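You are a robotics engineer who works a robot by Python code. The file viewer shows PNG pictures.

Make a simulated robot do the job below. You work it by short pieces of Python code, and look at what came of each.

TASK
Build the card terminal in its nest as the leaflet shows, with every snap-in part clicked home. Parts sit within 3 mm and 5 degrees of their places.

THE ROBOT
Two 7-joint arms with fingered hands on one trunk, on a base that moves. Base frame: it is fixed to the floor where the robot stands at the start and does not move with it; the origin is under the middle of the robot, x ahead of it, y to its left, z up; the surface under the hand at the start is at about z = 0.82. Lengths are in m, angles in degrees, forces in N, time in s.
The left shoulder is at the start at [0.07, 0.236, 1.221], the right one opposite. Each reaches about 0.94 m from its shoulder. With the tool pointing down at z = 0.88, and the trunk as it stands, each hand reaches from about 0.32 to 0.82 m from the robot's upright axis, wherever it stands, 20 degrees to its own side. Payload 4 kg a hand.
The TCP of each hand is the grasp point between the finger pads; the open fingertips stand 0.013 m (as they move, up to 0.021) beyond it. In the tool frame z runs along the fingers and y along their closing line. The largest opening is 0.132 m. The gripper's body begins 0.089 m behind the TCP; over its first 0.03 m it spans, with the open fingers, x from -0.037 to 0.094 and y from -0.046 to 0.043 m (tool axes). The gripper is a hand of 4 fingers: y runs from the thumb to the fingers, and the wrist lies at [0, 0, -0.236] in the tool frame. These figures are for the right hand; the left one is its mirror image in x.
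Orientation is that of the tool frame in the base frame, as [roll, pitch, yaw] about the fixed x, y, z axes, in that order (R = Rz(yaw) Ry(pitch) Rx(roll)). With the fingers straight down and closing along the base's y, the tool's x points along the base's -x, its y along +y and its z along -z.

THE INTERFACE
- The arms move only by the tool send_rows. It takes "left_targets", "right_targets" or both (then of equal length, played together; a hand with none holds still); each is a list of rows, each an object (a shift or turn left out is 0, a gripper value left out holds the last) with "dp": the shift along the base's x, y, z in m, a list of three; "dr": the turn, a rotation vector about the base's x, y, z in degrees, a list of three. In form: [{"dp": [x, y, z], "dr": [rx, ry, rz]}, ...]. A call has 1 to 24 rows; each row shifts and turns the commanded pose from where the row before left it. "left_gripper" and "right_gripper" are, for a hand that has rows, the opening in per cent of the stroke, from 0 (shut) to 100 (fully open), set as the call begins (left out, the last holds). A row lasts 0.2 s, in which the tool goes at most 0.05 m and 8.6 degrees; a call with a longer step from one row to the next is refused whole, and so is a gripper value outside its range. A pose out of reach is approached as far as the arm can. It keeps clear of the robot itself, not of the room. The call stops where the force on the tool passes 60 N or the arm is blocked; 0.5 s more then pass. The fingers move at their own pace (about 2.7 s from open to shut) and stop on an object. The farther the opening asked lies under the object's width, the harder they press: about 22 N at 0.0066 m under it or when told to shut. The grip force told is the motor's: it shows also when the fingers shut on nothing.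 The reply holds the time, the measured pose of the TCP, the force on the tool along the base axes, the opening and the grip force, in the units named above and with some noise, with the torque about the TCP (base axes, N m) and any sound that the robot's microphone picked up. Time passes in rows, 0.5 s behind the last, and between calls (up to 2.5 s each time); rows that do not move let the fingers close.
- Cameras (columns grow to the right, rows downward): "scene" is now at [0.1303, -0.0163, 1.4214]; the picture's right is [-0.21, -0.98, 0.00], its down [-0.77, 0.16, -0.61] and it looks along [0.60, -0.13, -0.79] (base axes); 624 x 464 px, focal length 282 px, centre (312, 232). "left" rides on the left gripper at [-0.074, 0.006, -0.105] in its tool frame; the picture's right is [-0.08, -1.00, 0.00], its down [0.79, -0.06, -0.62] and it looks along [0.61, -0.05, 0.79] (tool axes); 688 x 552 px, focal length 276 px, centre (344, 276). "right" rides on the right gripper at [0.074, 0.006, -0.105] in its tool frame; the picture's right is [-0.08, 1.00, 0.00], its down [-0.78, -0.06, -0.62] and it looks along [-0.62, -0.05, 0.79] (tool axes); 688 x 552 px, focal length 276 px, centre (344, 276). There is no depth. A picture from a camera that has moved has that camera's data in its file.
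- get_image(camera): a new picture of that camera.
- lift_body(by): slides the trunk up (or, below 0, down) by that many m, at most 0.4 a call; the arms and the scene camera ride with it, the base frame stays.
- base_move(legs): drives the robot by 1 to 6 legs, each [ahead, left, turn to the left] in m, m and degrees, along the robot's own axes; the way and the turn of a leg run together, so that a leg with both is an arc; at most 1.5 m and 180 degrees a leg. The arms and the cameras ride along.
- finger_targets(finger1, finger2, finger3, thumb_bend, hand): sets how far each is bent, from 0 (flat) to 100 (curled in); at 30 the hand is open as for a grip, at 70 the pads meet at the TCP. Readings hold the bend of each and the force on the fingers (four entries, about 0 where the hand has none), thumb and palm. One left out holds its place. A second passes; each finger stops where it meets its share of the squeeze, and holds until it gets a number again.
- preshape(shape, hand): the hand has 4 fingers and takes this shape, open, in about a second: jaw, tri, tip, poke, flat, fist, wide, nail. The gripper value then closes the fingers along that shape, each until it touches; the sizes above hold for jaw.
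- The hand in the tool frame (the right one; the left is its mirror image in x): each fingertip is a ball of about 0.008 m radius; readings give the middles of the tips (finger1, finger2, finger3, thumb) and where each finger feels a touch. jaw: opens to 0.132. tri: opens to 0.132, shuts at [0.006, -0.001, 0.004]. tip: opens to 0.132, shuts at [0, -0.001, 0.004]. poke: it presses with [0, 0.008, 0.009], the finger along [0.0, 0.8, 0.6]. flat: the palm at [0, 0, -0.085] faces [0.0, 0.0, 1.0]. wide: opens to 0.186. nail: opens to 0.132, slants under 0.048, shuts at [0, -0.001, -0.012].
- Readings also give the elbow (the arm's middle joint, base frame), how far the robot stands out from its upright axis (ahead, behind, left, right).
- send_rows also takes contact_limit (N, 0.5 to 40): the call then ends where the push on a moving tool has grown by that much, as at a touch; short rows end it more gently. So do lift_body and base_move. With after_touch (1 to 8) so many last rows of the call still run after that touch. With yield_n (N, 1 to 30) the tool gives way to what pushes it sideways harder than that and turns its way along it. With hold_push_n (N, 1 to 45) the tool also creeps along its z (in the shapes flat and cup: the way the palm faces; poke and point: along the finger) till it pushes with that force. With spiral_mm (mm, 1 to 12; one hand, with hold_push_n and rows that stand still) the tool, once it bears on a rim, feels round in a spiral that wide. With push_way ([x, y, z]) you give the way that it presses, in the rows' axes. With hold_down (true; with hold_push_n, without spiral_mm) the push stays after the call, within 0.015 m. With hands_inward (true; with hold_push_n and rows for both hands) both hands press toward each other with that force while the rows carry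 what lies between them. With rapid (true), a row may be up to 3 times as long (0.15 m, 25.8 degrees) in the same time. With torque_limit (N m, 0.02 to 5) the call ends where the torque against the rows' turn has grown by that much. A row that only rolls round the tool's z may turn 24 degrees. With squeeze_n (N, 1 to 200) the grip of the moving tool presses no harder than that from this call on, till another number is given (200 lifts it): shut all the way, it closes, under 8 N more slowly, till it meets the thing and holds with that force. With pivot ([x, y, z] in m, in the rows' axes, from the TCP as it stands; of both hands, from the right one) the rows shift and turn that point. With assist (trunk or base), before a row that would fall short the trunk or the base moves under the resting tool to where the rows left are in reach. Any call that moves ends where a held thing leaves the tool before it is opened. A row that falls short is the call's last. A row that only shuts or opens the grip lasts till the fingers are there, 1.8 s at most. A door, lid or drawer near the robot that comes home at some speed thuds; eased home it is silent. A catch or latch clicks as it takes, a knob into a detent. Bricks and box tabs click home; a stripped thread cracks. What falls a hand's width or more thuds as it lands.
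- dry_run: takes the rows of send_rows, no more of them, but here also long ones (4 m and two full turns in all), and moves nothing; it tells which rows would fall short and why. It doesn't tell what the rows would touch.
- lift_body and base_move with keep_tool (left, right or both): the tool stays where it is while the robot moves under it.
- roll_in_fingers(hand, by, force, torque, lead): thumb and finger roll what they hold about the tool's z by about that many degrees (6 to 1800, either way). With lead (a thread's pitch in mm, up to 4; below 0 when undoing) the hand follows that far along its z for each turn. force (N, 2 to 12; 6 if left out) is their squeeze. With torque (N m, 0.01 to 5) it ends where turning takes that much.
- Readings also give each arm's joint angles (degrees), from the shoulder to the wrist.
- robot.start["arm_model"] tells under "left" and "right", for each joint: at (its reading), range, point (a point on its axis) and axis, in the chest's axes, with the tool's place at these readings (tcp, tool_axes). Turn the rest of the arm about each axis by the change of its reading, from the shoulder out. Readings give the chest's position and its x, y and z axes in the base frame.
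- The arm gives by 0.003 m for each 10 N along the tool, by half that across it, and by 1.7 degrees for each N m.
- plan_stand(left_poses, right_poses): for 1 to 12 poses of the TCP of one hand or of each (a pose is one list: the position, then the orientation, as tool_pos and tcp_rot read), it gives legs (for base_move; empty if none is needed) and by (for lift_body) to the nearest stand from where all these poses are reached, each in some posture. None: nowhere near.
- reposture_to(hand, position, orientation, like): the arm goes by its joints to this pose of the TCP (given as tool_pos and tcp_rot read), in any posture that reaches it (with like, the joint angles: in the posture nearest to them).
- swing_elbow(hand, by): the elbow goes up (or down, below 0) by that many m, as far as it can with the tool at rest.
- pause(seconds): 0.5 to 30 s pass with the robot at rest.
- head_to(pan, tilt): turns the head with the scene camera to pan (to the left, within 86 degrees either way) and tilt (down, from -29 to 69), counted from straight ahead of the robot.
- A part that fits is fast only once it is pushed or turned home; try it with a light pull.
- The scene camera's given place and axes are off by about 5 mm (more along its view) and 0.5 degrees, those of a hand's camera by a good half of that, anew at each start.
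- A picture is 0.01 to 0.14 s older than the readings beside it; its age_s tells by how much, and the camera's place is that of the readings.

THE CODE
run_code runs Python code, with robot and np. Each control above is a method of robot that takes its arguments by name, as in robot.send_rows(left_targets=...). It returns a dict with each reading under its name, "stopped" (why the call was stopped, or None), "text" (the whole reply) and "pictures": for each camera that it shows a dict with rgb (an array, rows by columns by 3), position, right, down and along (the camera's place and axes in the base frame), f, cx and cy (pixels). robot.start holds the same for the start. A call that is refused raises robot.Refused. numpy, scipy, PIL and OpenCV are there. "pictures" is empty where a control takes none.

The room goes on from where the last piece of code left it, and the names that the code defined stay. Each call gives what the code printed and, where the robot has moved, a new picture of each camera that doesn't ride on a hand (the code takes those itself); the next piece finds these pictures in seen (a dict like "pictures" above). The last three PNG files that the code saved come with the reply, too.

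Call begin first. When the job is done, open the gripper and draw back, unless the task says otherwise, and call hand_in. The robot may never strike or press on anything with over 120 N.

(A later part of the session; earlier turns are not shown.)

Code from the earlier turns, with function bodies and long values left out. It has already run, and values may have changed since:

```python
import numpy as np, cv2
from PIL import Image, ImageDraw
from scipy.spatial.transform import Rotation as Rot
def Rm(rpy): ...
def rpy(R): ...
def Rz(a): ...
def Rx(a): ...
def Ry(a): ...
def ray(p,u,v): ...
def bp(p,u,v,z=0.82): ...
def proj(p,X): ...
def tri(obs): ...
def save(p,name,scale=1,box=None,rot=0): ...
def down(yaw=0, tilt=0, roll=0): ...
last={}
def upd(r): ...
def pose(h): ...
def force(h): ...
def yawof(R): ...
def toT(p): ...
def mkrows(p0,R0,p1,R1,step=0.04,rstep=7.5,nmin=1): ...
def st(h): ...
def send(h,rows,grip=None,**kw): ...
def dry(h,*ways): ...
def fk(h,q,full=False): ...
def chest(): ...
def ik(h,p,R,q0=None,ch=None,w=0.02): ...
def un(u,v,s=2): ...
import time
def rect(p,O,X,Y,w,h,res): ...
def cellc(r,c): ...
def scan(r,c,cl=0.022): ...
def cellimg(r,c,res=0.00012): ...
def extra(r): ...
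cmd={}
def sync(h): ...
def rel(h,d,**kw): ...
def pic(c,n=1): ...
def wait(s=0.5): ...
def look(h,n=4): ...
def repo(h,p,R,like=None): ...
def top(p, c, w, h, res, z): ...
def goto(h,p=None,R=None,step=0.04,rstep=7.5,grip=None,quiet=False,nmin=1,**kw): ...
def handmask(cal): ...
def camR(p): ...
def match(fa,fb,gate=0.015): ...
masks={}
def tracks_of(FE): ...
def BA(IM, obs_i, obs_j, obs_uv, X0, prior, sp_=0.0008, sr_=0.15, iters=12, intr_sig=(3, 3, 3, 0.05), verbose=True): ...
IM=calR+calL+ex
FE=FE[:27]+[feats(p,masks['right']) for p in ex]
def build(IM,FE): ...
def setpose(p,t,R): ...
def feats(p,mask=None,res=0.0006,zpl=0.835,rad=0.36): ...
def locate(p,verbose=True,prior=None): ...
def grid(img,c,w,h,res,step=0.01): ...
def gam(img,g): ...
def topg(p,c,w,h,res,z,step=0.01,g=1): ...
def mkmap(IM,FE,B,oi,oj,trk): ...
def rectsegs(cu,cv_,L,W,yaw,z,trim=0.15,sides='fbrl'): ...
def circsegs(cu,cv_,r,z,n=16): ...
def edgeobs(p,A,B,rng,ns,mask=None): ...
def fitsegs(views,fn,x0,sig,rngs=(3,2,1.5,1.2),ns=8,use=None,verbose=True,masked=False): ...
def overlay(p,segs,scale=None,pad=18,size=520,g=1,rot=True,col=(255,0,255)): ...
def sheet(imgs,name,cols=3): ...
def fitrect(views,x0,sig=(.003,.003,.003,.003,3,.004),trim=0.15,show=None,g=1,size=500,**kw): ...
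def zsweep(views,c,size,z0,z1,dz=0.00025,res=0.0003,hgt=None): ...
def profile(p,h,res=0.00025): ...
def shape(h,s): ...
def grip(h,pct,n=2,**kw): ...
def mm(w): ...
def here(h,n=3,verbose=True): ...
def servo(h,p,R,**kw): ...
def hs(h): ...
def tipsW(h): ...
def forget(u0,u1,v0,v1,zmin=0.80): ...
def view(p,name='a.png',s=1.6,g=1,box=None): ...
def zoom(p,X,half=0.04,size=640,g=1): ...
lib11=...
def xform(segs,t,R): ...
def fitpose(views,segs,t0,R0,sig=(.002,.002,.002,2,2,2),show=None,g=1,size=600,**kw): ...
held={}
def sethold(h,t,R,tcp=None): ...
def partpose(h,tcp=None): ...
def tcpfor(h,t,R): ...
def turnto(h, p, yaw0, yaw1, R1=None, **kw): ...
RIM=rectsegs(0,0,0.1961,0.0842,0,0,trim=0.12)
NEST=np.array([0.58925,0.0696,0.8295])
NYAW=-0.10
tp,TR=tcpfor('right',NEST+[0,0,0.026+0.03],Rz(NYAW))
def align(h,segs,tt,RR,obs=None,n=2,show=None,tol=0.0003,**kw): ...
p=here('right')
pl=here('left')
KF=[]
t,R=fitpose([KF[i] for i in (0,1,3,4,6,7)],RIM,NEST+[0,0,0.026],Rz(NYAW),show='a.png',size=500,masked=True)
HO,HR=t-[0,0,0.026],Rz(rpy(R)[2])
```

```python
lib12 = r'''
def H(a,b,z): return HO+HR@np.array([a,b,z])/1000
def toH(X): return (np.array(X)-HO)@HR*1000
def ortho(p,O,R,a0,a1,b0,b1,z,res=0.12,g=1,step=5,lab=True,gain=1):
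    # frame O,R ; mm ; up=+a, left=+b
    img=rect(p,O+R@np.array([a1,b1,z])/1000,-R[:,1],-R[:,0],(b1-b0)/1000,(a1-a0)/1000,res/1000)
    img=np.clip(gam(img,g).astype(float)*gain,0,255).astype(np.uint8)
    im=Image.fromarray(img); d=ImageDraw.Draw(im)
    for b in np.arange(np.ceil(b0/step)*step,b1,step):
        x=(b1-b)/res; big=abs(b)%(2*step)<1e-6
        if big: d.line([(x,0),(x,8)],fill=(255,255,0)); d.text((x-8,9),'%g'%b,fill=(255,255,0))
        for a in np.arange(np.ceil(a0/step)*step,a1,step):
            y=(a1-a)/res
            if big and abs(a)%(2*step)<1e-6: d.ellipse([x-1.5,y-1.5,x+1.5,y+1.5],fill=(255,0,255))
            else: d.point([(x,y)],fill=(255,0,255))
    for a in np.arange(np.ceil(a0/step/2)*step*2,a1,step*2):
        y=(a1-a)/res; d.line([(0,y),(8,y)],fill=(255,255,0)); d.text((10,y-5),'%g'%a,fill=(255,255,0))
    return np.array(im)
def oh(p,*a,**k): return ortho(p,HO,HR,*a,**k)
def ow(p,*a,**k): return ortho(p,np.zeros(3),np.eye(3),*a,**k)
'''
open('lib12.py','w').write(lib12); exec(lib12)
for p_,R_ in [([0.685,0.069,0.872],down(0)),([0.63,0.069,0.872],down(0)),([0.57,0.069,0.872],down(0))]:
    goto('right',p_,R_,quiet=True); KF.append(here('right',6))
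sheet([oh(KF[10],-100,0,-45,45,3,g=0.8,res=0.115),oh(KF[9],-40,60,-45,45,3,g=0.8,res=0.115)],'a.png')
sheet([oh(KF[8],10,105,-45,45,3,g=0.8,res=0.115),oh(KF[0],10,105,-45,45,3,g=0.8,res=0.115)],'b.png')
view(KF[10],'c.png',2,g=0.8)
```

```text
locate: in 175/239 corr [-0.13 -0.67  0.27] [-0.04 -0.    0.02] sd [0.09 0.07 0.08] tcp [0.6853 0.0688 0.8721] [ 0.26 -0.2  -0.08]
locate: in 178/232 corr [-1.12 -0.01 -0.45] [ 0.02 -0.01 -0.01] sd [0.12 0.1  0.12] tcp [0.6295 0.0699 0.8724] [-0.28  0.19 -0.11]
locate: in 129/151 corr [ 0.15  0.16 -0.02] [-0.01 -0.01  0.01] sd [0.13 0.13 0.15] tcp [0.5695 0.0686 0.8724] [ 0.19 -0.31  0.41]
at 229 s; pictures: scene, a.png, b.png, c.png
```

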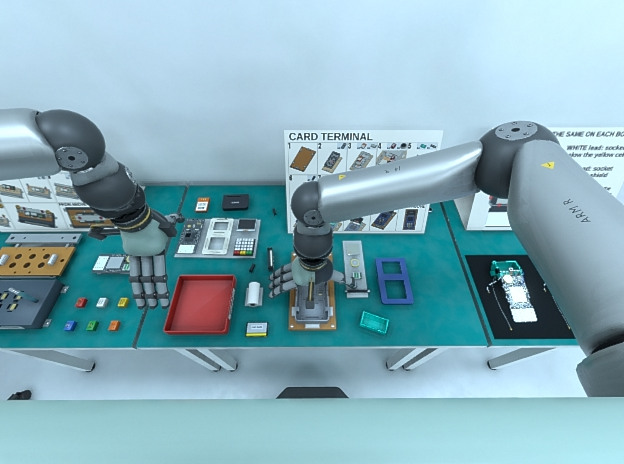

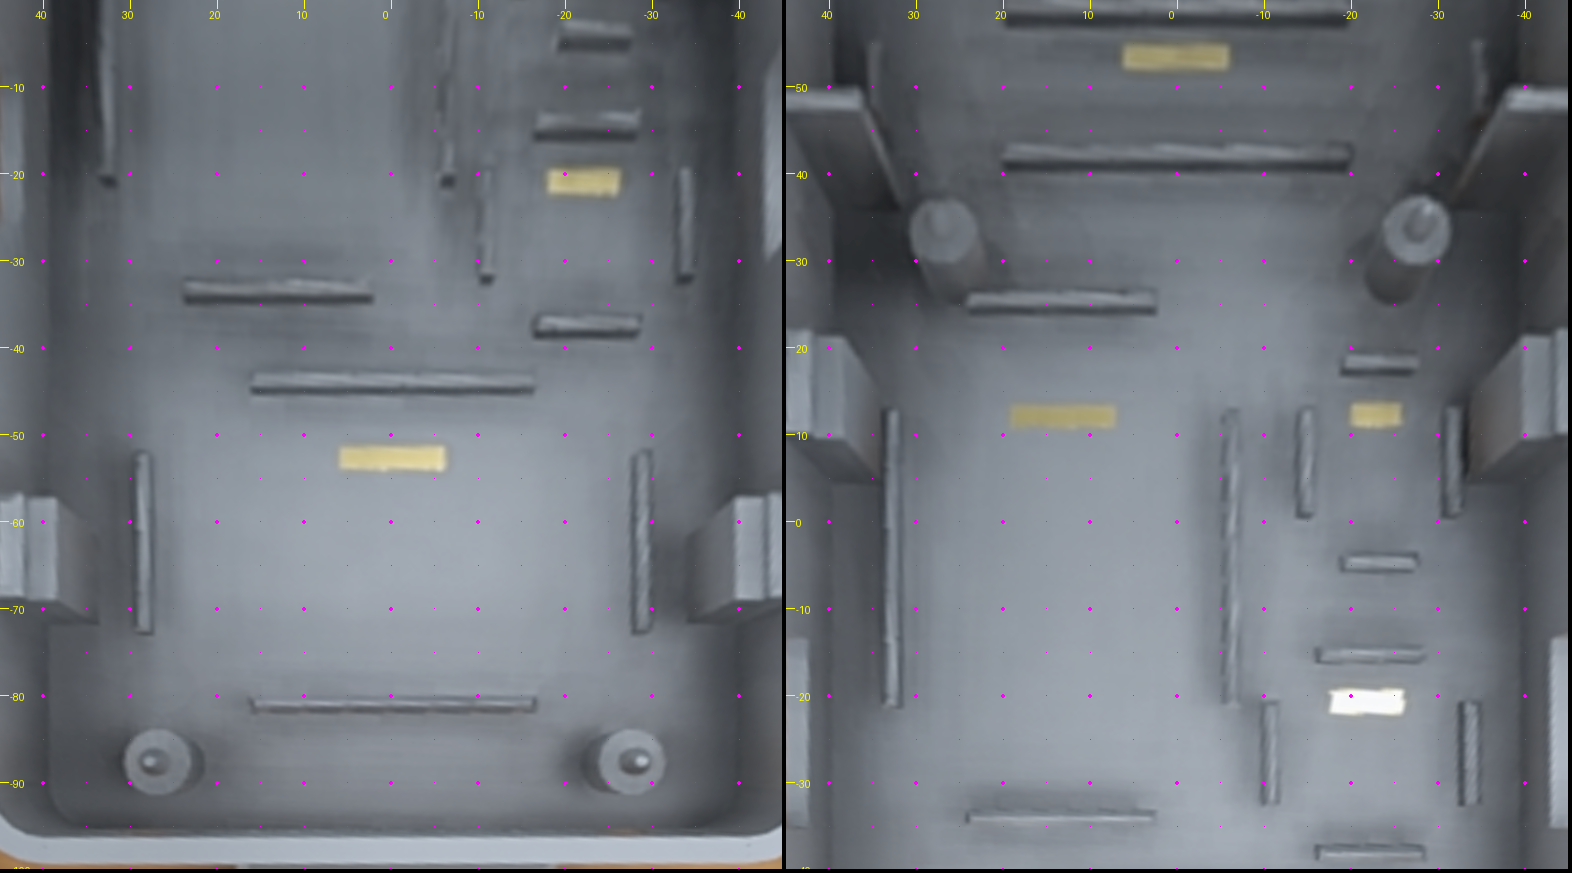

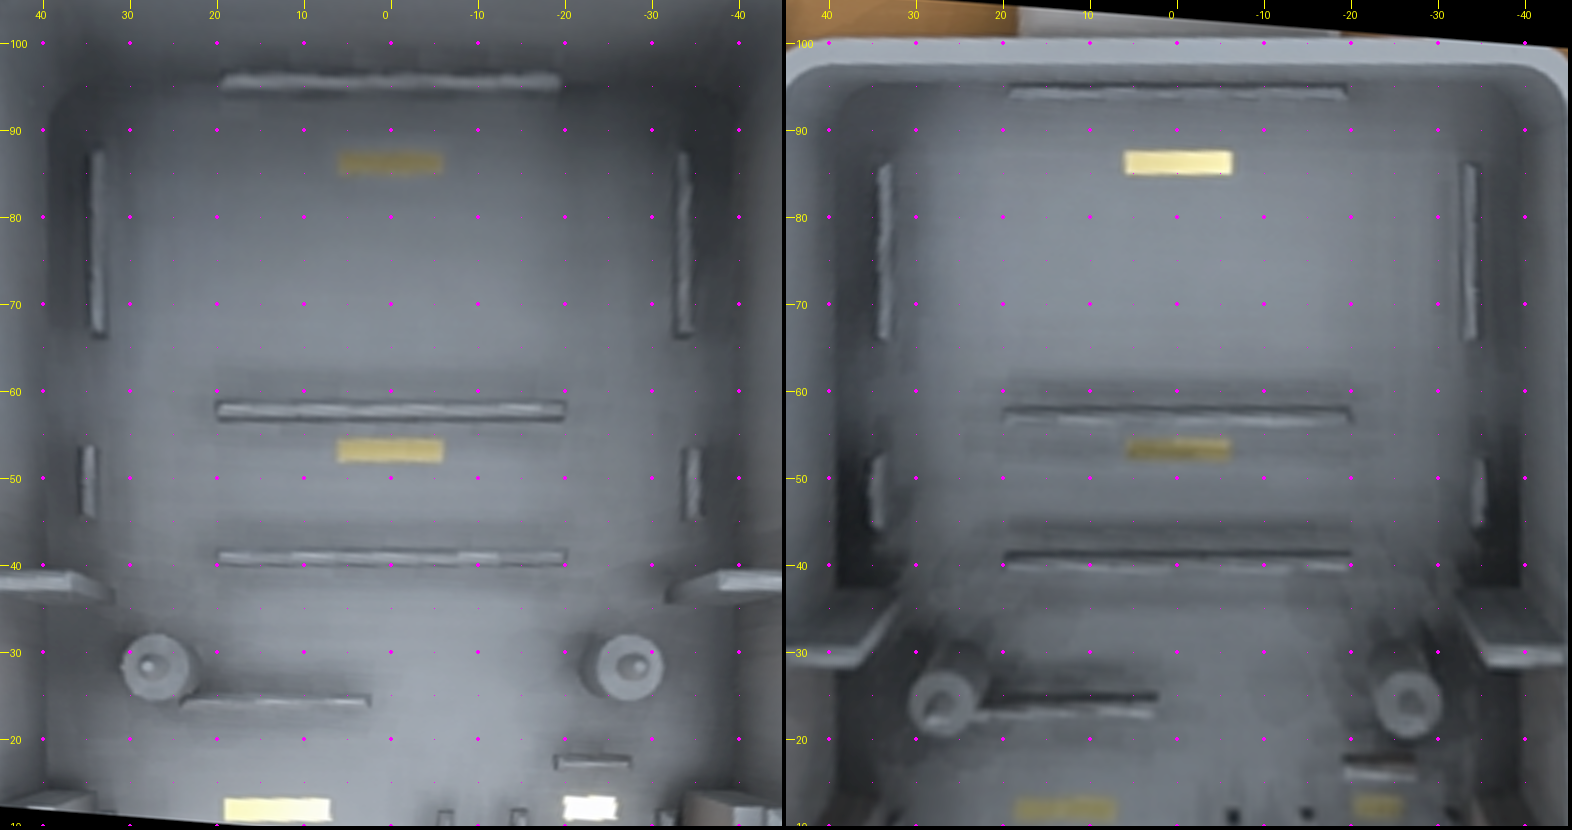

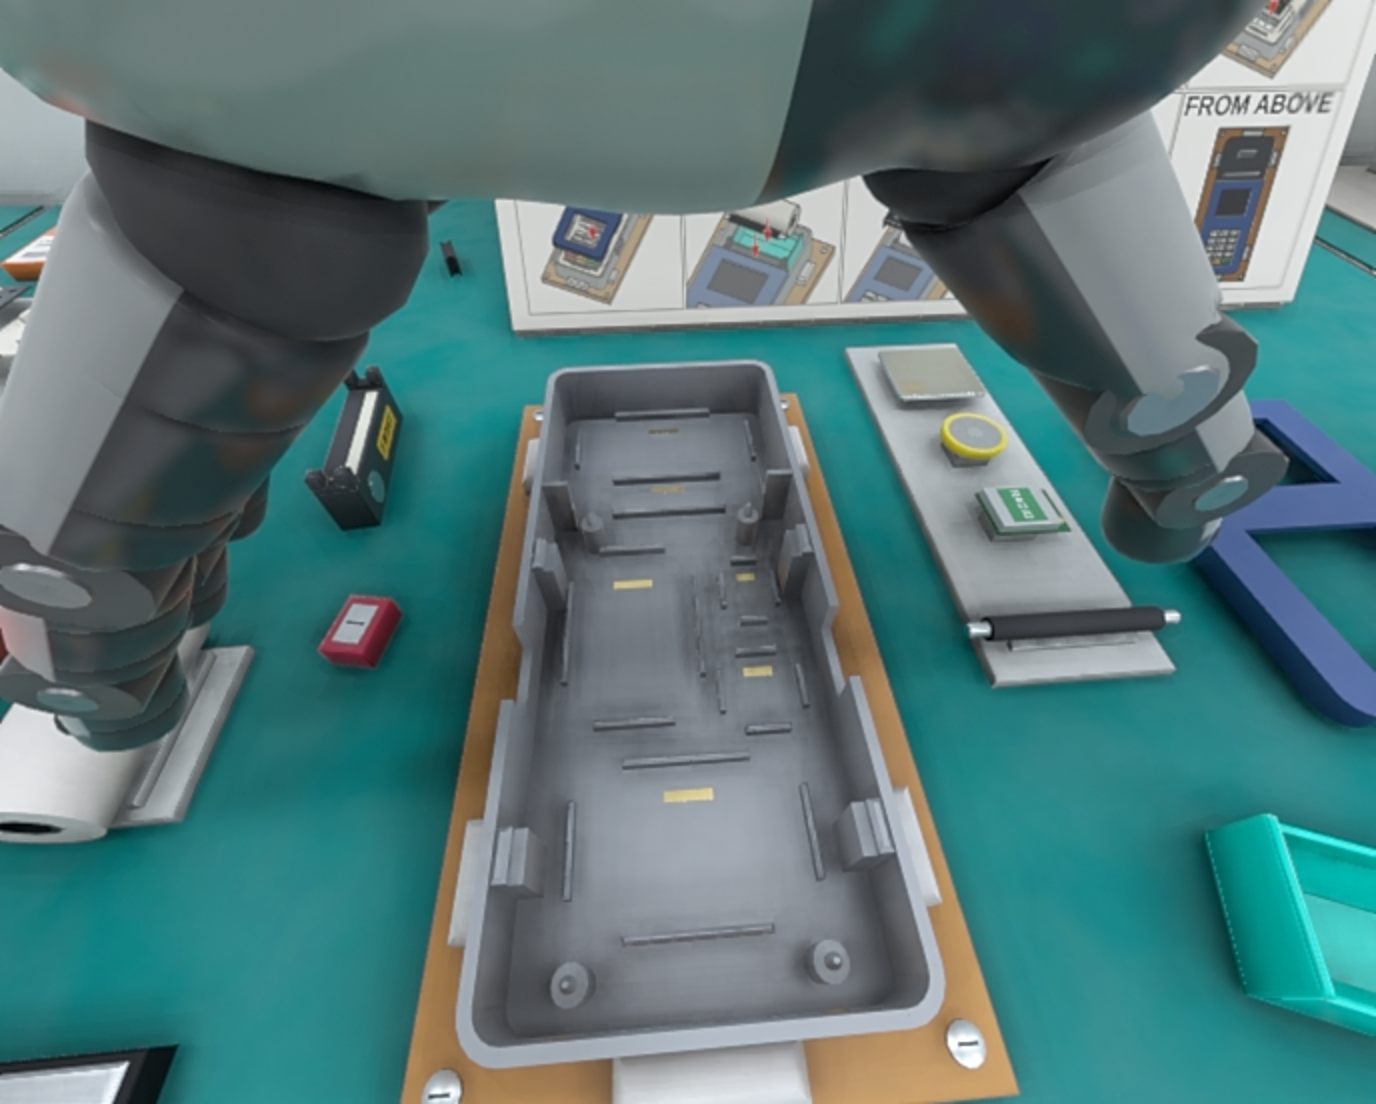

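```python
goto('right',[0.57,-0.05,0.96],down(45),quiet=True); goto('right',[0.57,-0.2,0.98],down(90))
LV=[]
for p_,R_ in [([0.50,0.20,0.90],down(90)),([0.50,0.17,0.885],down(90)),([0.50,0.20,0.885],down(135)),([0.52,0.20,0.885],down(180)),([0.61,0.20,0.885],down(180)),([0.69,0.20,0.885],down(180)),([0.62,0.17,0.885],down(90)),([0.62,0.2,0.89],down(45)),([0.60,0.20,0.885],down(0)),([0.50,0.20,0.885],down(0))]:
    goto('left',p_,R_,quiet=True); LV.append(here('left',5))
sheet([ow(LV[i],445,515,160,235,826,res=0.15,g=0.7) for i in (1,2,3,9)],'a.png',2)
sheet([ow(LV[i],560,710,145,245,828,res=0.2,g=0.6) for i in (4,5,6)],'b.png',3)
```

```text
right t=232.4 pos [ 0.5701 -0.2007  0.979 ] rot [ 0.2  0.  89.8] F [-0.3 -0.1 -0.2] w 0.1852 gf 0.0 stop None
locate: in 70/89 corr [ 1.15 -0.1  -0.05] [0.01 0.01 0.02] sd [0.22 0.21 0.26] tcp [0.499  0.1992 0.9003] [-0.29 -0.11 90.02]
locate: in 65/78 corr [ 0.59 -0.3   0.36] [0.   0.01 0.04] sd [0.15 0.15 0.23] tcp [0.5007 0.1693 0.8851] [ 0.31 -0.2  90.04]
locate: in 23/31 corr [ 0.71  0.7  -0.31] [0.01 0.   0.01] sd [0.21 0.21 0.3 ] tcp [0.5    0.201  0.8849] [ -0.11   0.19 134.81]
locate: in 29/42 corr [ 0.23  1.15 -0.52] [0.01 0.01 0.02] sd [0.14 0.13 0.23] tcp [0.5191 0.2001 0.8852] [ -0.21  -0.01 179.92]
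locate: in 96/116 corr [-0.93 -0.19 -0.  ] [ 0.02  0.02 -0.04] sd [0.11 0.12 0.13] tcp [0.6112 0.1998 0.8843] [   0.18   -0.12 -179.64]
locate: in 132/165 corr [-0.6   0.22 -0.85] [-0.05  0.01  0.03] sd [0.06 0.08 0.09] tcp [0.6883 0.2001 0.8845] [  0.15   0.29 179.83]
locate: in 57/77 corr [-0.03  1.33  0.41] [ 0.02  0.02 -0.  ] sd [0.1  0.06 0.08] tcp [0.6216 0.1691 0.8851] [-0.08 -0.22 90.  ]
locate: in 28/30 corr [ 0.81 -0.26  0.3 ] [0.   0.01 0.05] sd [0.13 0.13 0.18] tcp [0.6199 0.1999 0.8903] [ 0.01  0.1  45.05]
locate: in 11/21 corr [0.14 0.08 0.31] [0.   0.01 0.01] sd [0.24 0.19 0.4 ] tcp [0.5991 0.1985 0.884 ] [ 0.1   0.11 -0.09]
locate: in 15/23 corr [-0.3  -0.03  0.18] [0. 0. 0.] sd [0.17 0.14 0.29] tcp [0.4992 0.1996 0.885 ] [-0.3 -0.1 -0.1]
at 254 s; pictures: scene, a.png, b.png
```

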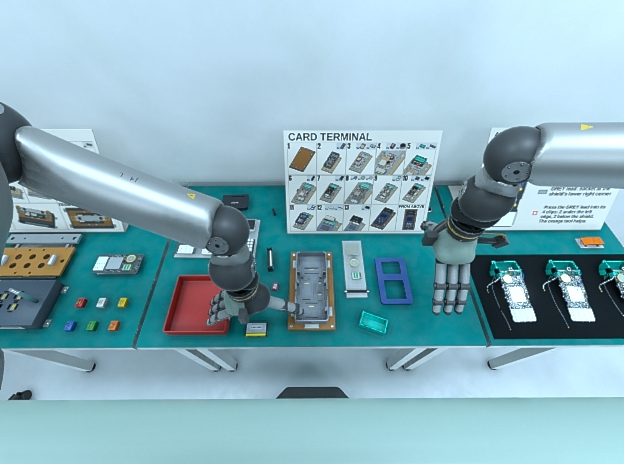

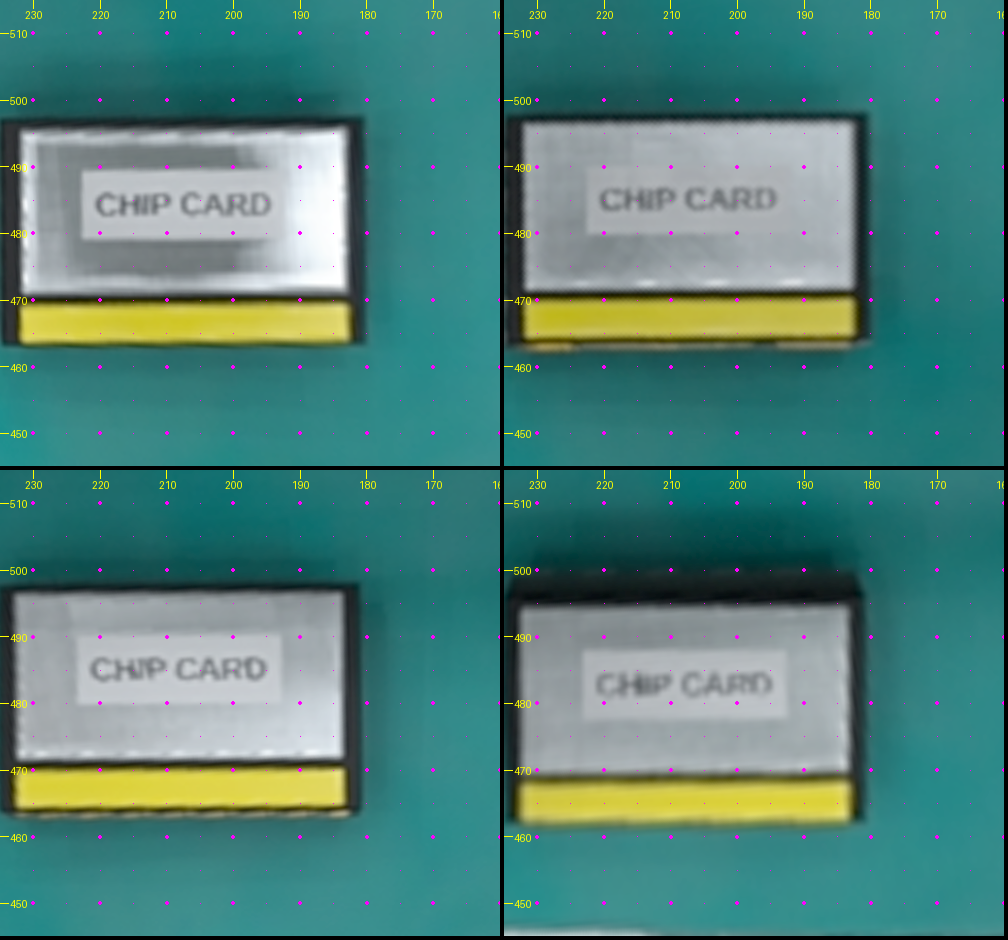

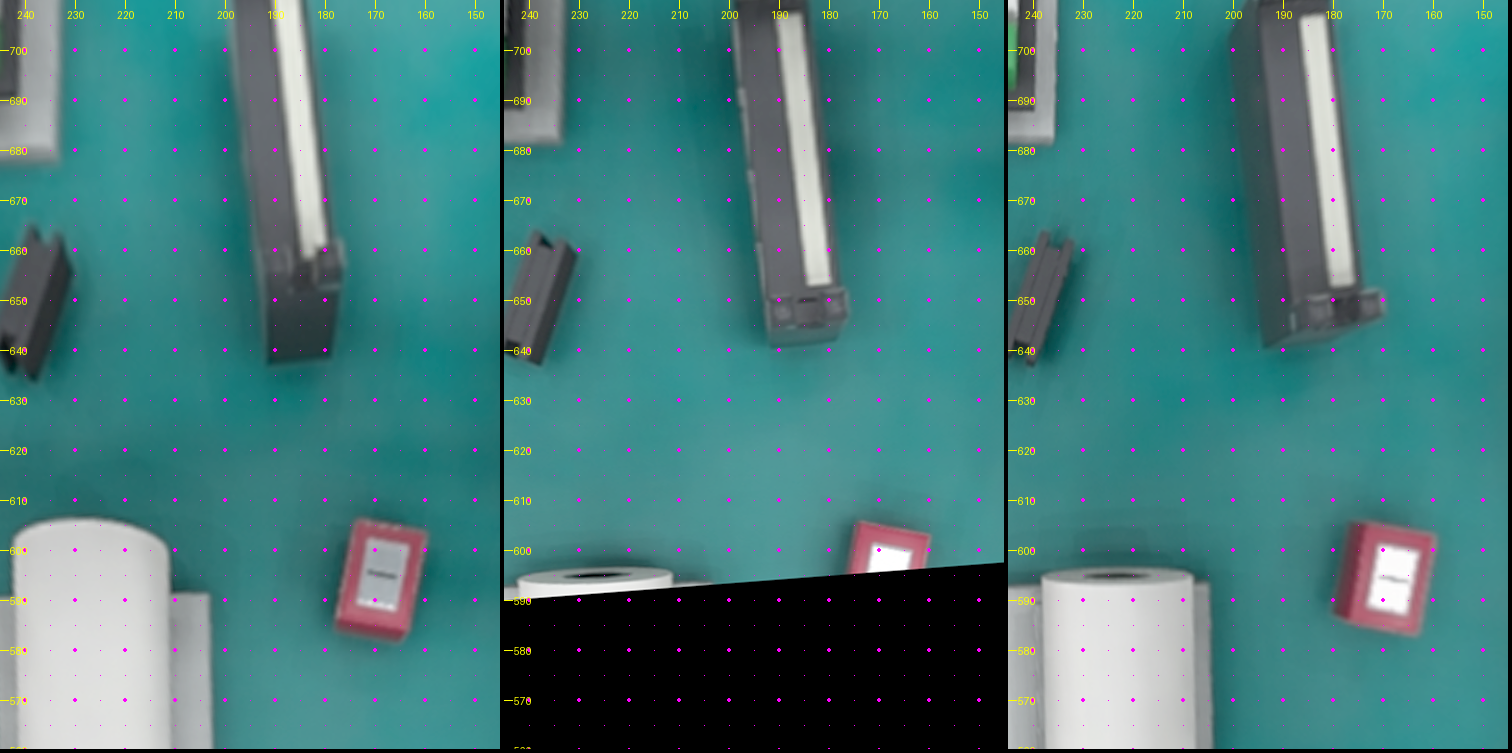

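```python
V=[LV[i] for i in (0,1,2,3,9,8)]
x=fitrect(V,(0.4833,0.2075,0.0255,0.0495,0,0.8275),masked=True)   # silver plate
x=fitrect(V,(0.4665,0.2075,0.0065,0.0495,0,0.8275),masked=True)   # yellow strip
V2=[LV[i] for i in (3,4,6,7,8)]
x=fitrect(V2,(0.5945,0.1682,0.020,0.014,-11,0.8285),masked=True,trim=0.2,show='b.png',size=400)
sheet([zoom(p,[0.48,0.2075,0.824],0.04,500,0.6) for p in (LV[8],LV[6],KF[3])]+[zoom(p,[0.675,0.187,0.83],0.05,500,0.6) for p in (LV[3],LV[7],KF[3])],'a.png')
```

```text
fit [0.48342 0.20789 0.02432 0.04823 0.35417 0.8283 ] sd [0.00003 0.00003 0.00006 0.00006 0.14737 0.00007] med|r| 0.22 n=191
fit [0.46689 0.20786 0.0054  0.0485  0.31037 0.82859] sd [0.00002 0.00002 0.00004 0.00005 0.12069 0.00006] med|r| 0.11 n=192
fit [  0.59432   0.16882   0.0203    0.01446 -10.61261   0.82983] sd [0.00003 0.00004 0.00006 0.00007 0.42016 0.00006] med|r| 0.15 n=160
at 254 s; pictures: b.png, a.png
```

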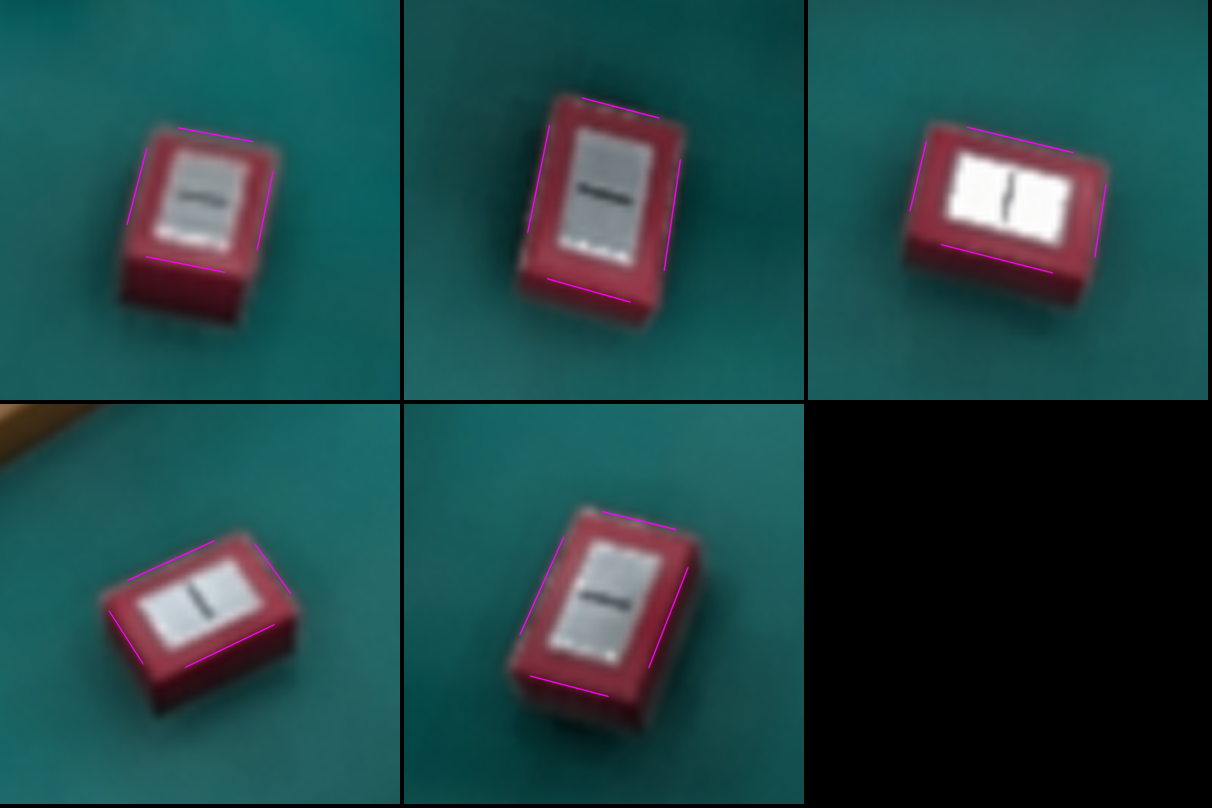

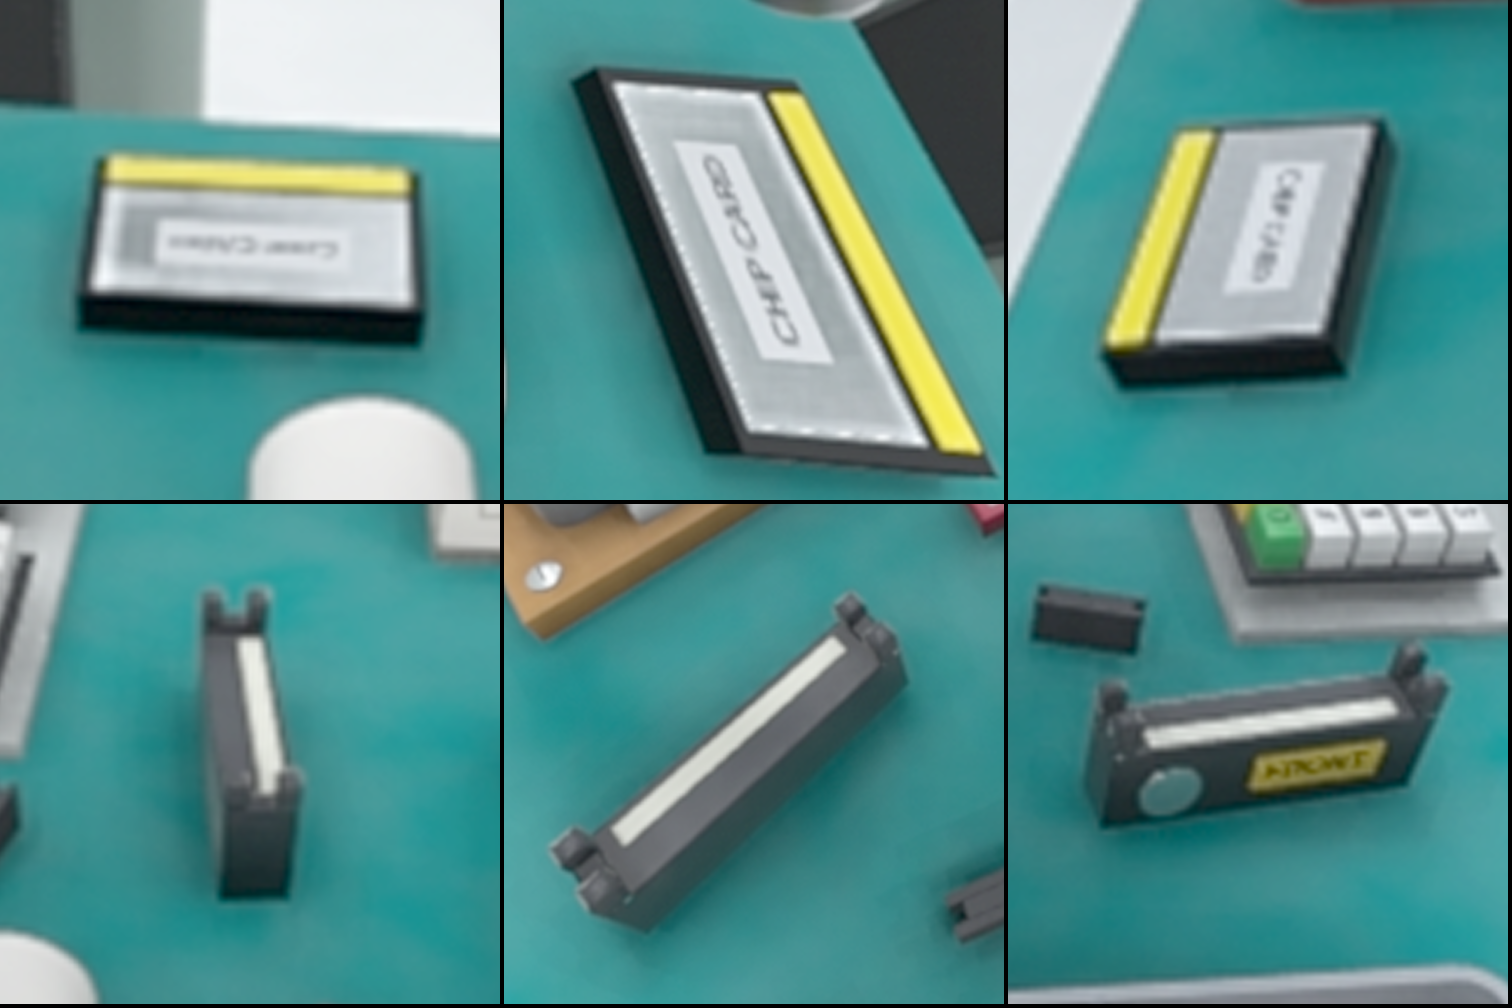

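```python
goto('left',[0.55,0.2,0.985],down(45),quiet=True)
goto('right',[0.55,-0.05,0.97],down(90))
goto('left',[0.55,0.03,0.985],down(90,-45))
def profile(p,h,res=0.0004,y0=-0.1,y1=0.12,z0=-0.12,z1=0.03):
    t,R=cmd[h]
    im=rect(p,t+R@np.array([0,y0,z0]),R[:,1],R[:,2],y1-y0,z1-z0,res); im=gam(im,0.7)
    for y in np.arange(y0,y1,0.01):
        for z in np.arange(z0,z1,0.01):
            cv2.circle(im,(int((y-y0)/res),int((z-z0)/res)),3 if abs(y)+abs(z)<1e-6 else 1,(255,0,255),-1)
    for k in (1,3):
        f=last[h+'_fingertips'][k]; cv2.circle(im,(int((f[1]-y0)/res),int((f[2]-z0)/res)),int(0.008/res),(0,255,0),1)
    return im
here('right')
ims=[]
for s in ('poke','flat','fist','tri'):
    shape('right',s); wait(1); hs('right'); print(last['right_bend']); ims.append(profile(here('left',2,False),'right'))
shape('right','tip')
for b in ((100,50,100,0),(0,60,0,100)):
    r=upd(robot.finger_targets(finger1=b[0],finger2=b[1],finger3=b[2],thumb_bend=b[3],hand='right')); extra(r); wait(2); hs('right'); print(last['right_bend']); ims.append(profile(here('left',2,False),'right'))
sheet(ims,'a.png',3)
```

```text
right t=257.4 pos [ 0.55   -0.0511  0.9687] rot [ 0.2  0.  89.7] F [ 0.9 -0.2  0. ] w 0.1852 gf 0.0 stop None
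left t=259.8 pos [0.5512 0.0311 0.9858] rot [ 0.1 45.  90. ] F [-0.2  0.2 -0.3] w 0.1857 gf 0.1 stop None
locate: in 269/323 corr [ 1.2  -0.1   0.48] [-0.01 -0.03  0.04] sd [0.14 0.14 0.19] tcp [ 0.5511 -0.0512  0.9694] [ 0.17  0.01 89.74]
    right poke w 0.0 gf 0.1 ff [0.0, 0.0, 0.0, 0.1, 0.0, 0.0] tips [[23.1, 11.1, -33.4], [-0.5, 11.2, -33.1], [-23.2, 11.9, -33.0], [-0.2, -0.4, 4.1]]
[81.0, 81.0, 81.0, 34.0]
    right flat w 0.1262 gf 0.1 ff [0.0, 0.0, 0.1, 0.1, 0.1, 0.0] tips [[23.0, 9.1, 13.6], [0.2, 33.8, 15.5], [-23.4, 9.3, 14.0], [-0.1, 22.6, 0.7]]
[65.0, 50.0, 64.0, 19.0]
    right fist w 0.0 gf 0.1 ff [0.1, 0.0, 0.0, 0.0, 0.1, 0.0] tips [[23.9, -40.3, -99.4], [0.0, -4.5, 5.7], [-23.2, -40.0, -101.5], [0.2, -12.2, 0.3]]
[100.0, 74.0, 100.0, 38.0]
    right tri w 0.1316 gf 0.0 ff [0.1, 0.1, 0.0, 0.0, 0.1, 0.1] tips [[22.6, 72.4, 5.0], [0.6, 74.0, 4.7], [-22.4, 102.8, -13.2], [-0.2, -76.3, 3.7]]
[30.0, 30.0, 0.0, 30.0]
    right fingers w 0.111 gf 0.1 ff [0.1, 0.0, 0.0, 0.0, 0.0, 0.0] tips [[23.3, 25.1, 14.1], [-0.2, 44.5, 6.1], [-22.6, 31.4, 15.4], [0.3, -97.4, -9.2]]
[56.0, 48.0, 53.0, 24.0]
    right fingers w 0.0475 gf 0.0 ff [0.0, 0.0, 0.0, 0.1, 0.1, 0.0] tips [[22.1, 74.5, 7.4], [-0.3, 25.7, 5.3], [-22.5, 74.4, 8.0], [-0.3, 21.6, -18.5]]
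[27.0, 60.0, 28.0, 87.0]
at 279 s; pictures: scene, a.png
```

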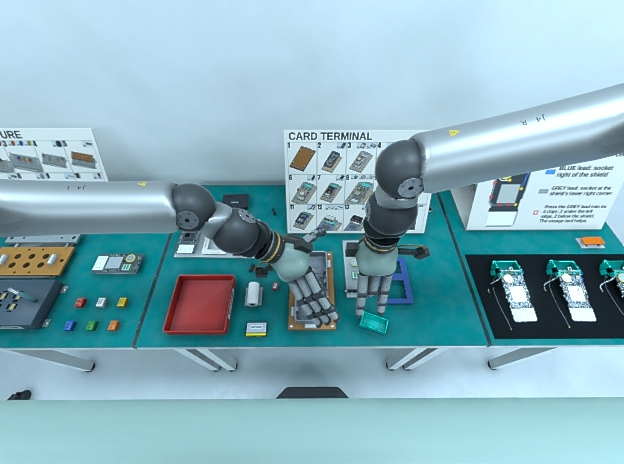

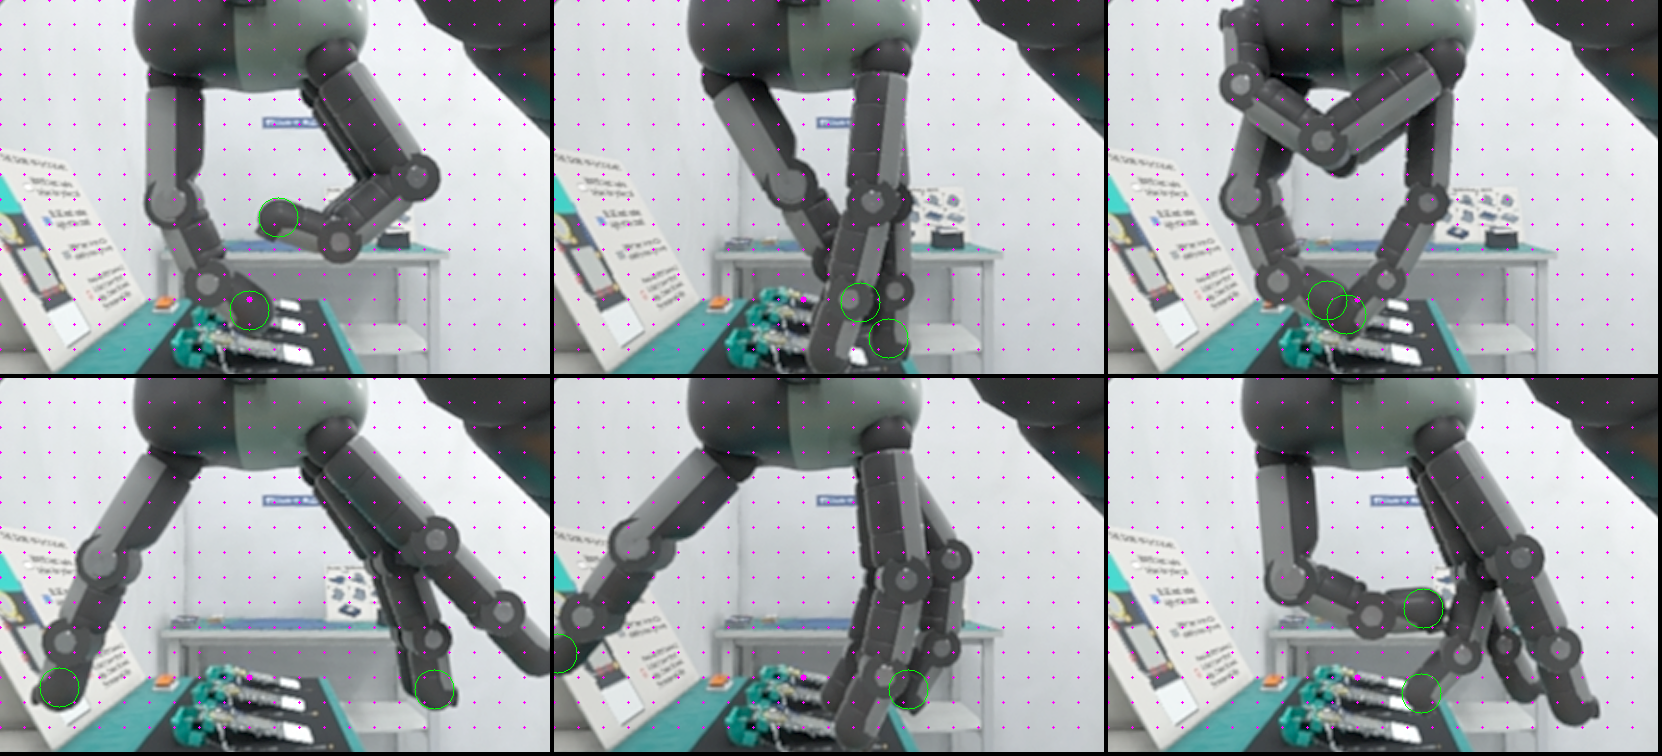

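```python
shape('right','jaw'); wait(1.5); hs('right')
goto('left',[0.52,0.2,0.96],down(90),quiet=True)
goto('right',[0.55,-0.15,0.97],down(90))
lib13 = r'''
def chain(pts,rs,n=5):
    out=[]
    for i in range(len(pts)-1):
        for t in np.linspace(0,1,n): out.append(np.r_[np.array(pts[i])*(1-t)+np.array(pts[i+1])*t,rs[i]*(1-t)+rs[i+1]*t])
    return out
def handmodel(kind,w=0):
    W=[10,20,34,58.5,83,132]; I=lambda v:np.interp(w,W,v); S={}
    if kind in('tip','jaw'):
        tt=np.array([0,-(w/2+9.2),3.8]); td=np.array([0,I([-24.8,-29.2,-35.5,-45.5,-55.5,-72]),I([-11.8,-11.5,-13,-13,-13,-14])]); tp=np.array([0,I([-46.5,-49,-53.8,-59,-63,-58]),I([-38.5,-40.5,-42.5,-46,-48,-45])])
        ft=np.array([0,w/2+7.3,4.9]); fd=np.array([0,I([28.5,33.4,38.8,49.5,59,71]),I([-7.5,-7.5,-8,-10,-12.5,-14])]); fp=np.array([0,I([43.5,47,49,54.5,57,60]),I([-39,-40,-42,-45,-47,-47])])
        S['thumb']=chain([tt,td,tp,[0,-27,-90]],[8.8,9.5,10.5,11]); S['f2']=chain([ft,fd,fp,[0,33,-92]],[7.7,8,9,10])
        for nm,t,d,sg,r in(('tnail',tt,td,-1,1.5),('fnail',ft,fd,1,1.5)):
            e=(t-d)/np.linalg.norm(t-d); n=np.array([0,sg*e[2],-sg*e[1]]); S[nm]=[np.r_[t+e*6.5+n*7+[x,0,0],r] for x in(-3,3)]
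        for nm,x in(('f1',23),('f3',-23)):
            S[nm]=chain([ft+[x,0,0],fd+[x,0,0],fp+[x,0,0],[x,33,-92]],[7.7,8,9,10]) if kind=='jaw' else chain([[x,102,-11],[x,88,-26],[x,66,-54],[x,33,-92]],[9,8,9,10])
    elif kind=='poke':
        S['thumb']=chain([[0,-0.4,4.1],[0,-17,-6],[0,-31,-39],[0,-29,-90]],[8.8,9.5,10.5,11]); S['tnail']=[np.r_[x,0,14,1.5] for x in(-3,3)]
        for nm,x in(('f1',23),('f2',0),('f3',-23)): S[nm]=chain([[x,11,-33],[x,35,-23],[x,65,-47],[x,33,-92]],[8,8,9,10])
    S['palm']=[np.r_[0,0,-125,47]]; S['cam']=[np.r_[74,6,-118,18],np.r_[-74,6,-118,18]]
    return {k:np.array(v) for k,v in S.items()}
OB={'floor':(-98,98,-42,42,0,3),'wallN':(-98,-95.5,-42,42,0,26),'wallF':(95.5,98,-42,42,0,26),'nest':(-111,111,-59,59,-10,0)}
for s,n in((1,'L'),(-1,'R')):
    lo,hi=sorted((s*39.5,s*42)); OB['wall'+n+'1']=(-98,-33,lo,hi,0,26); OB['wall'+n+'2']=(-13,98,lo,hi,0,26); OB['wall'+n+'0']=(-33,-13,lo,hi,0,17)
    lo,hi=sorted((s*34,s*39.5)); OB['sup'+n+'1']=(-71.5,-61,lo,hi,0,24); OB['sup'+n+'2']=(4.7,15,lo,hi,0,24)
    lo,hi=sorted((s*31.7,s*39.5)); OB['fin'+n]=(35.8,37.5,lo,hi,0,25)
    for a,k in((-87.3,'n'),(28.3,'f')):
        OB['post'+n+k]=(a-3.2,a+3.2,s*24.8-3.2,s*24.8+3.2,0,14.5); OB['pin'+n+k]=(a-1.3,a+1.3,s*24.8-1.3,s*24.8+1.3,0,19.5)
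def clear(h,kind,w,t,R,obs=None,n=4,world=False,skip=()):
    obs=OB if obs is None else obs; out=[]
    for nm,S in handmodel(kind,w).items():
        if nm=='cam': S=S[:1] if h=='right' else S[1:]
        X=np.array(t)+S[:,:3]@R.T/1000; X=X*1000 if world else toH(X)
        for on,b in obs.items():
            if on in skip: continue
            lo=np.array(b[0::2]);hi=np.array(b[1::2]); q=np.maximum(lo-X,X-hi)
            d=np.linalg.norm(np.maximum(q,0),axis=1)+np.minimum(q.max(1),0)-S[:,3]; out.append((round(float(d.min()),1),nm,on))
    return sorted(out)[:n]
'''
open('lib13.py','w').write(lib13); exec(lib13)
for a in(-48,-46,-44,-42):
    print(a,clear('left','tip',38,H(a,0,3+2.5+16),HR@down(90),n=3))
# heights of posts, supports
for nm,(a,b,s) in dict(post=(28.3,24.8,0.009),post2=(-87.3,-24.8,0.009),sup=(-66,36.5,0.008)).items():
    X=H(a,b,0); print(nm,zsweep([KF[i] for i in ((0,6,8,9) if a>0 else (6,10,3,4))],X[:2],s,0.835,0.857,res=0.0002))
```

```text
right jaw w 0.1318 gf 0.0 ff [0.1, 0.0, 0.0, 0.0, 0.0, 0.0] tips [[23.5, 74.0, 5.0], [-0.2, 74.3, 5.2], [-23.0, 74.5, 4.8], [-0.3, -75.0, 3.5]]
right t=284.3 pos [ 0.5496 -0.1493  0.9704] rot [ 0.2  0.  89.7] F [-0.1 -0.2  0.7] w 0.1318 gf 0.0 stop None
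-48 [(-0.1, 'f2', 'wallN'), (2.5, 'fnail', 'floor'), (4.2, 'tnail', 'floor')]
-46 [(1.7, 'f2', 'wallN'), (2.5, 'fnail', 'floor'), (4.2, 'tnail', 'floor')]
-44 [(2.5, 'fnail', 'floor'), (3.6, 'f2', 'wallN'), (4.2, 'tnail', 'floor')]
-42 [(2.5, 'fnail', 'floor'), (4.2, 'tnail', 'floor'), (5.5, 'f2', 'wallN')]
post (np.float64(0.84475), np.float64(0.741))
post2 (np.float64(0.84475), np.float64(0.695))
sup (np.float64(0.85525), np.float64(0.677))
at 284 s; pictures: scene
```

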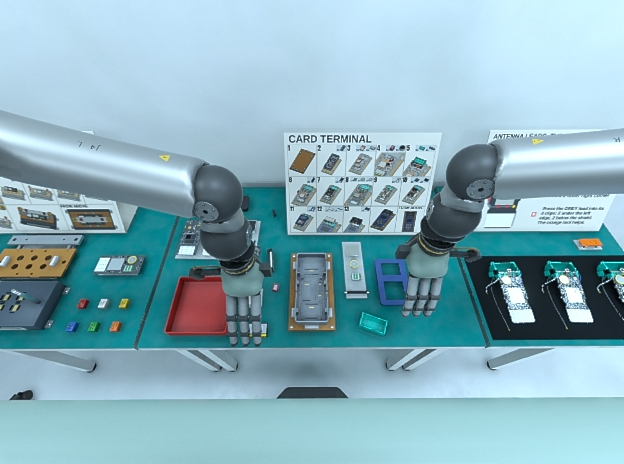

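```python
for k in list(OB):
    if k.startswith('post'): OB[k]=OB[k][:5]+(15.3,)
    if k.startswith('pin'): OB[k]=OB[k][:5]+(20.5,)
    if k.startswith('sup'): OB[k]=OB[k][:5]+(25.5,)
t0=time.time()
def dropF(F,box):
    W=F[0][1]; k=~((W[:,0]>box[0])&(W[:,0]<box[1])&(W[:,1]>box[2])&(W[:,1]<box[3])) if len(W) else np.zeros(0,bool)
    return [tuple(x[k] for x in F[0]),F[1]]
def maskF(F,m):
    out=[]
    for f in F:
        k=m[np.clip(f[0][:,1].astype(int),0,551),np.clip(f[0][:,0].astype(int),0,687)]>0; out.append(tuple(x[k] for x in f))
    return out
FE2=[dropF(dropF(f,(0.5,0.74,-0.33,-0.215)),(0.485,0.695,0.025,0.114)) for f in FE]+[maskF(p['F'],masks[p['cam']]) for p in KF+LV]
IM2=IM+KF+LV
oi,oj,ouv,X0,kind,trk=build(IM2,FE2); print(len(oi),time.time()-t0)
B2=BA(IM2,oi,oj,ouv,X0,[p['tcp'] for p in IM2],sp_=0.0007,sr_=0.05,intr_sig=(0.01,0.01,0.01,1e-5))
print(np.array([(B2['t'][i]-p['true'][0])*1e3 for i,p in enumerate(IM2)])[[0,5,15,20]+list(range(34,len(IM2)))].round(2).tolist())
CAL={'right':(B2['Xt'][0],B2['XR'][0]),'left':(B2['Xt'][1],B2['XR'][1])}
for i,p in enumerate(IM2): setpose(p,B2['t'][i],B2['R'][i])
MAP,good=mkmap(IM2,FE2,B2,oi,oj,trk); print(len(good),len(MAP['X']),time.time()-t0)
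t,R=fitpose([KF[i] for i in (0,1,3,4,6,7,8,9,10)],RIM,HO+[0,0,0.026],HR,masked=True)
HO,HR=t-[0,0,0.026],Rz(rpy(R)[2])
V=[LV[i] for i in (0,1,2,3,9,8)]
xs=fitrect(V,(0.4833,0.2075,0.0245,0.0485,0,0.8283),masked=True); xy=fitrect(V,(0.4668,0.2075,0.0055,0.0485,0,0.8285),masked=True)
```

```text
22734 35.069802045822144
median err 0.1441734281271504 frac<1 0.9161608163983461
right dt mm [-3.6096 -1.5513  0.5898] dr [-0.0096 -0.167   0.028 ] intr [-0.0001  0.0001 -0.0007  0.    ] 
   sd [0.1601 0.1517 0.3133 0.0186 0.0178 0.0182 0.01   0.0099 0.0099 0.    ]
left dt mm [-0.9647  2.1681 -1.2109] dr [ 0.0671  0.1205 -0.0117] intr [ 0.0005 -0.0006 -0.0002 -0.    ] 
   sd [0.1668 0.1611 0.3491 0.0188 0.02   0.0225 0.01   0.0099 0.01   0.    ]
[[-0.05, -0.01, -0.0], [-0.05, 0.11, -0.08], [-0.23, -0.12, -0.02], [-0.04, -0.21, 0.03], [0.11, -0.25, -0.07], [-0.16, -0.24, -0.28], [0.03, -0.17, -0.21], [-0.22, -0.15, -0.12], [-0.15, -0.34, -0.11], [-0.24, -0.18, -0.21], [0.09, 0.08, -0.1], [-0.07, 0.11, -0.01], [0.03, 0.1, -0.15], [-0.16, 0.04, -0.18], [-0.01, 0.18, -0.16], [-0.19, -0.25, -0.04], [-0.29, -0.19, 0.04], [-0.21, -0.18, -0.13], [-0.1, -0.14, 0.06], [0.07, -0.3, 0.05], [0.1, -0.24, 0.04], [-0.17, -0.19, -0.14], [-0.11, -0.07, -0.2], [0.12, 0.06, 0.12], [0.04, 0.17, 0.15]]
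3910 15775 40.089786767959595
pose [0.5888 0.0698 0.8553] [-0.04 -0.   -0.14] moved [ 0.14 -0.11 -0.14] [-0.04 -0.    0.03]
fit [0.48329 0.20786 0.02439 0.04832 0.37605 0.828  ] sd [0.00003 0.00003 0.00006 0.00006 0.1408  0.00006] med|r| 0.21 n=192
fit [0.46672 0.20781 0.00541 0.04858 0.3089  0.82828] sd [0.00002 0.00002 0.00004 0.00004 0.11834 0.00006] med|r| 0.10 n=192
at 284 s; pictures: none, as the robot has not moved
```

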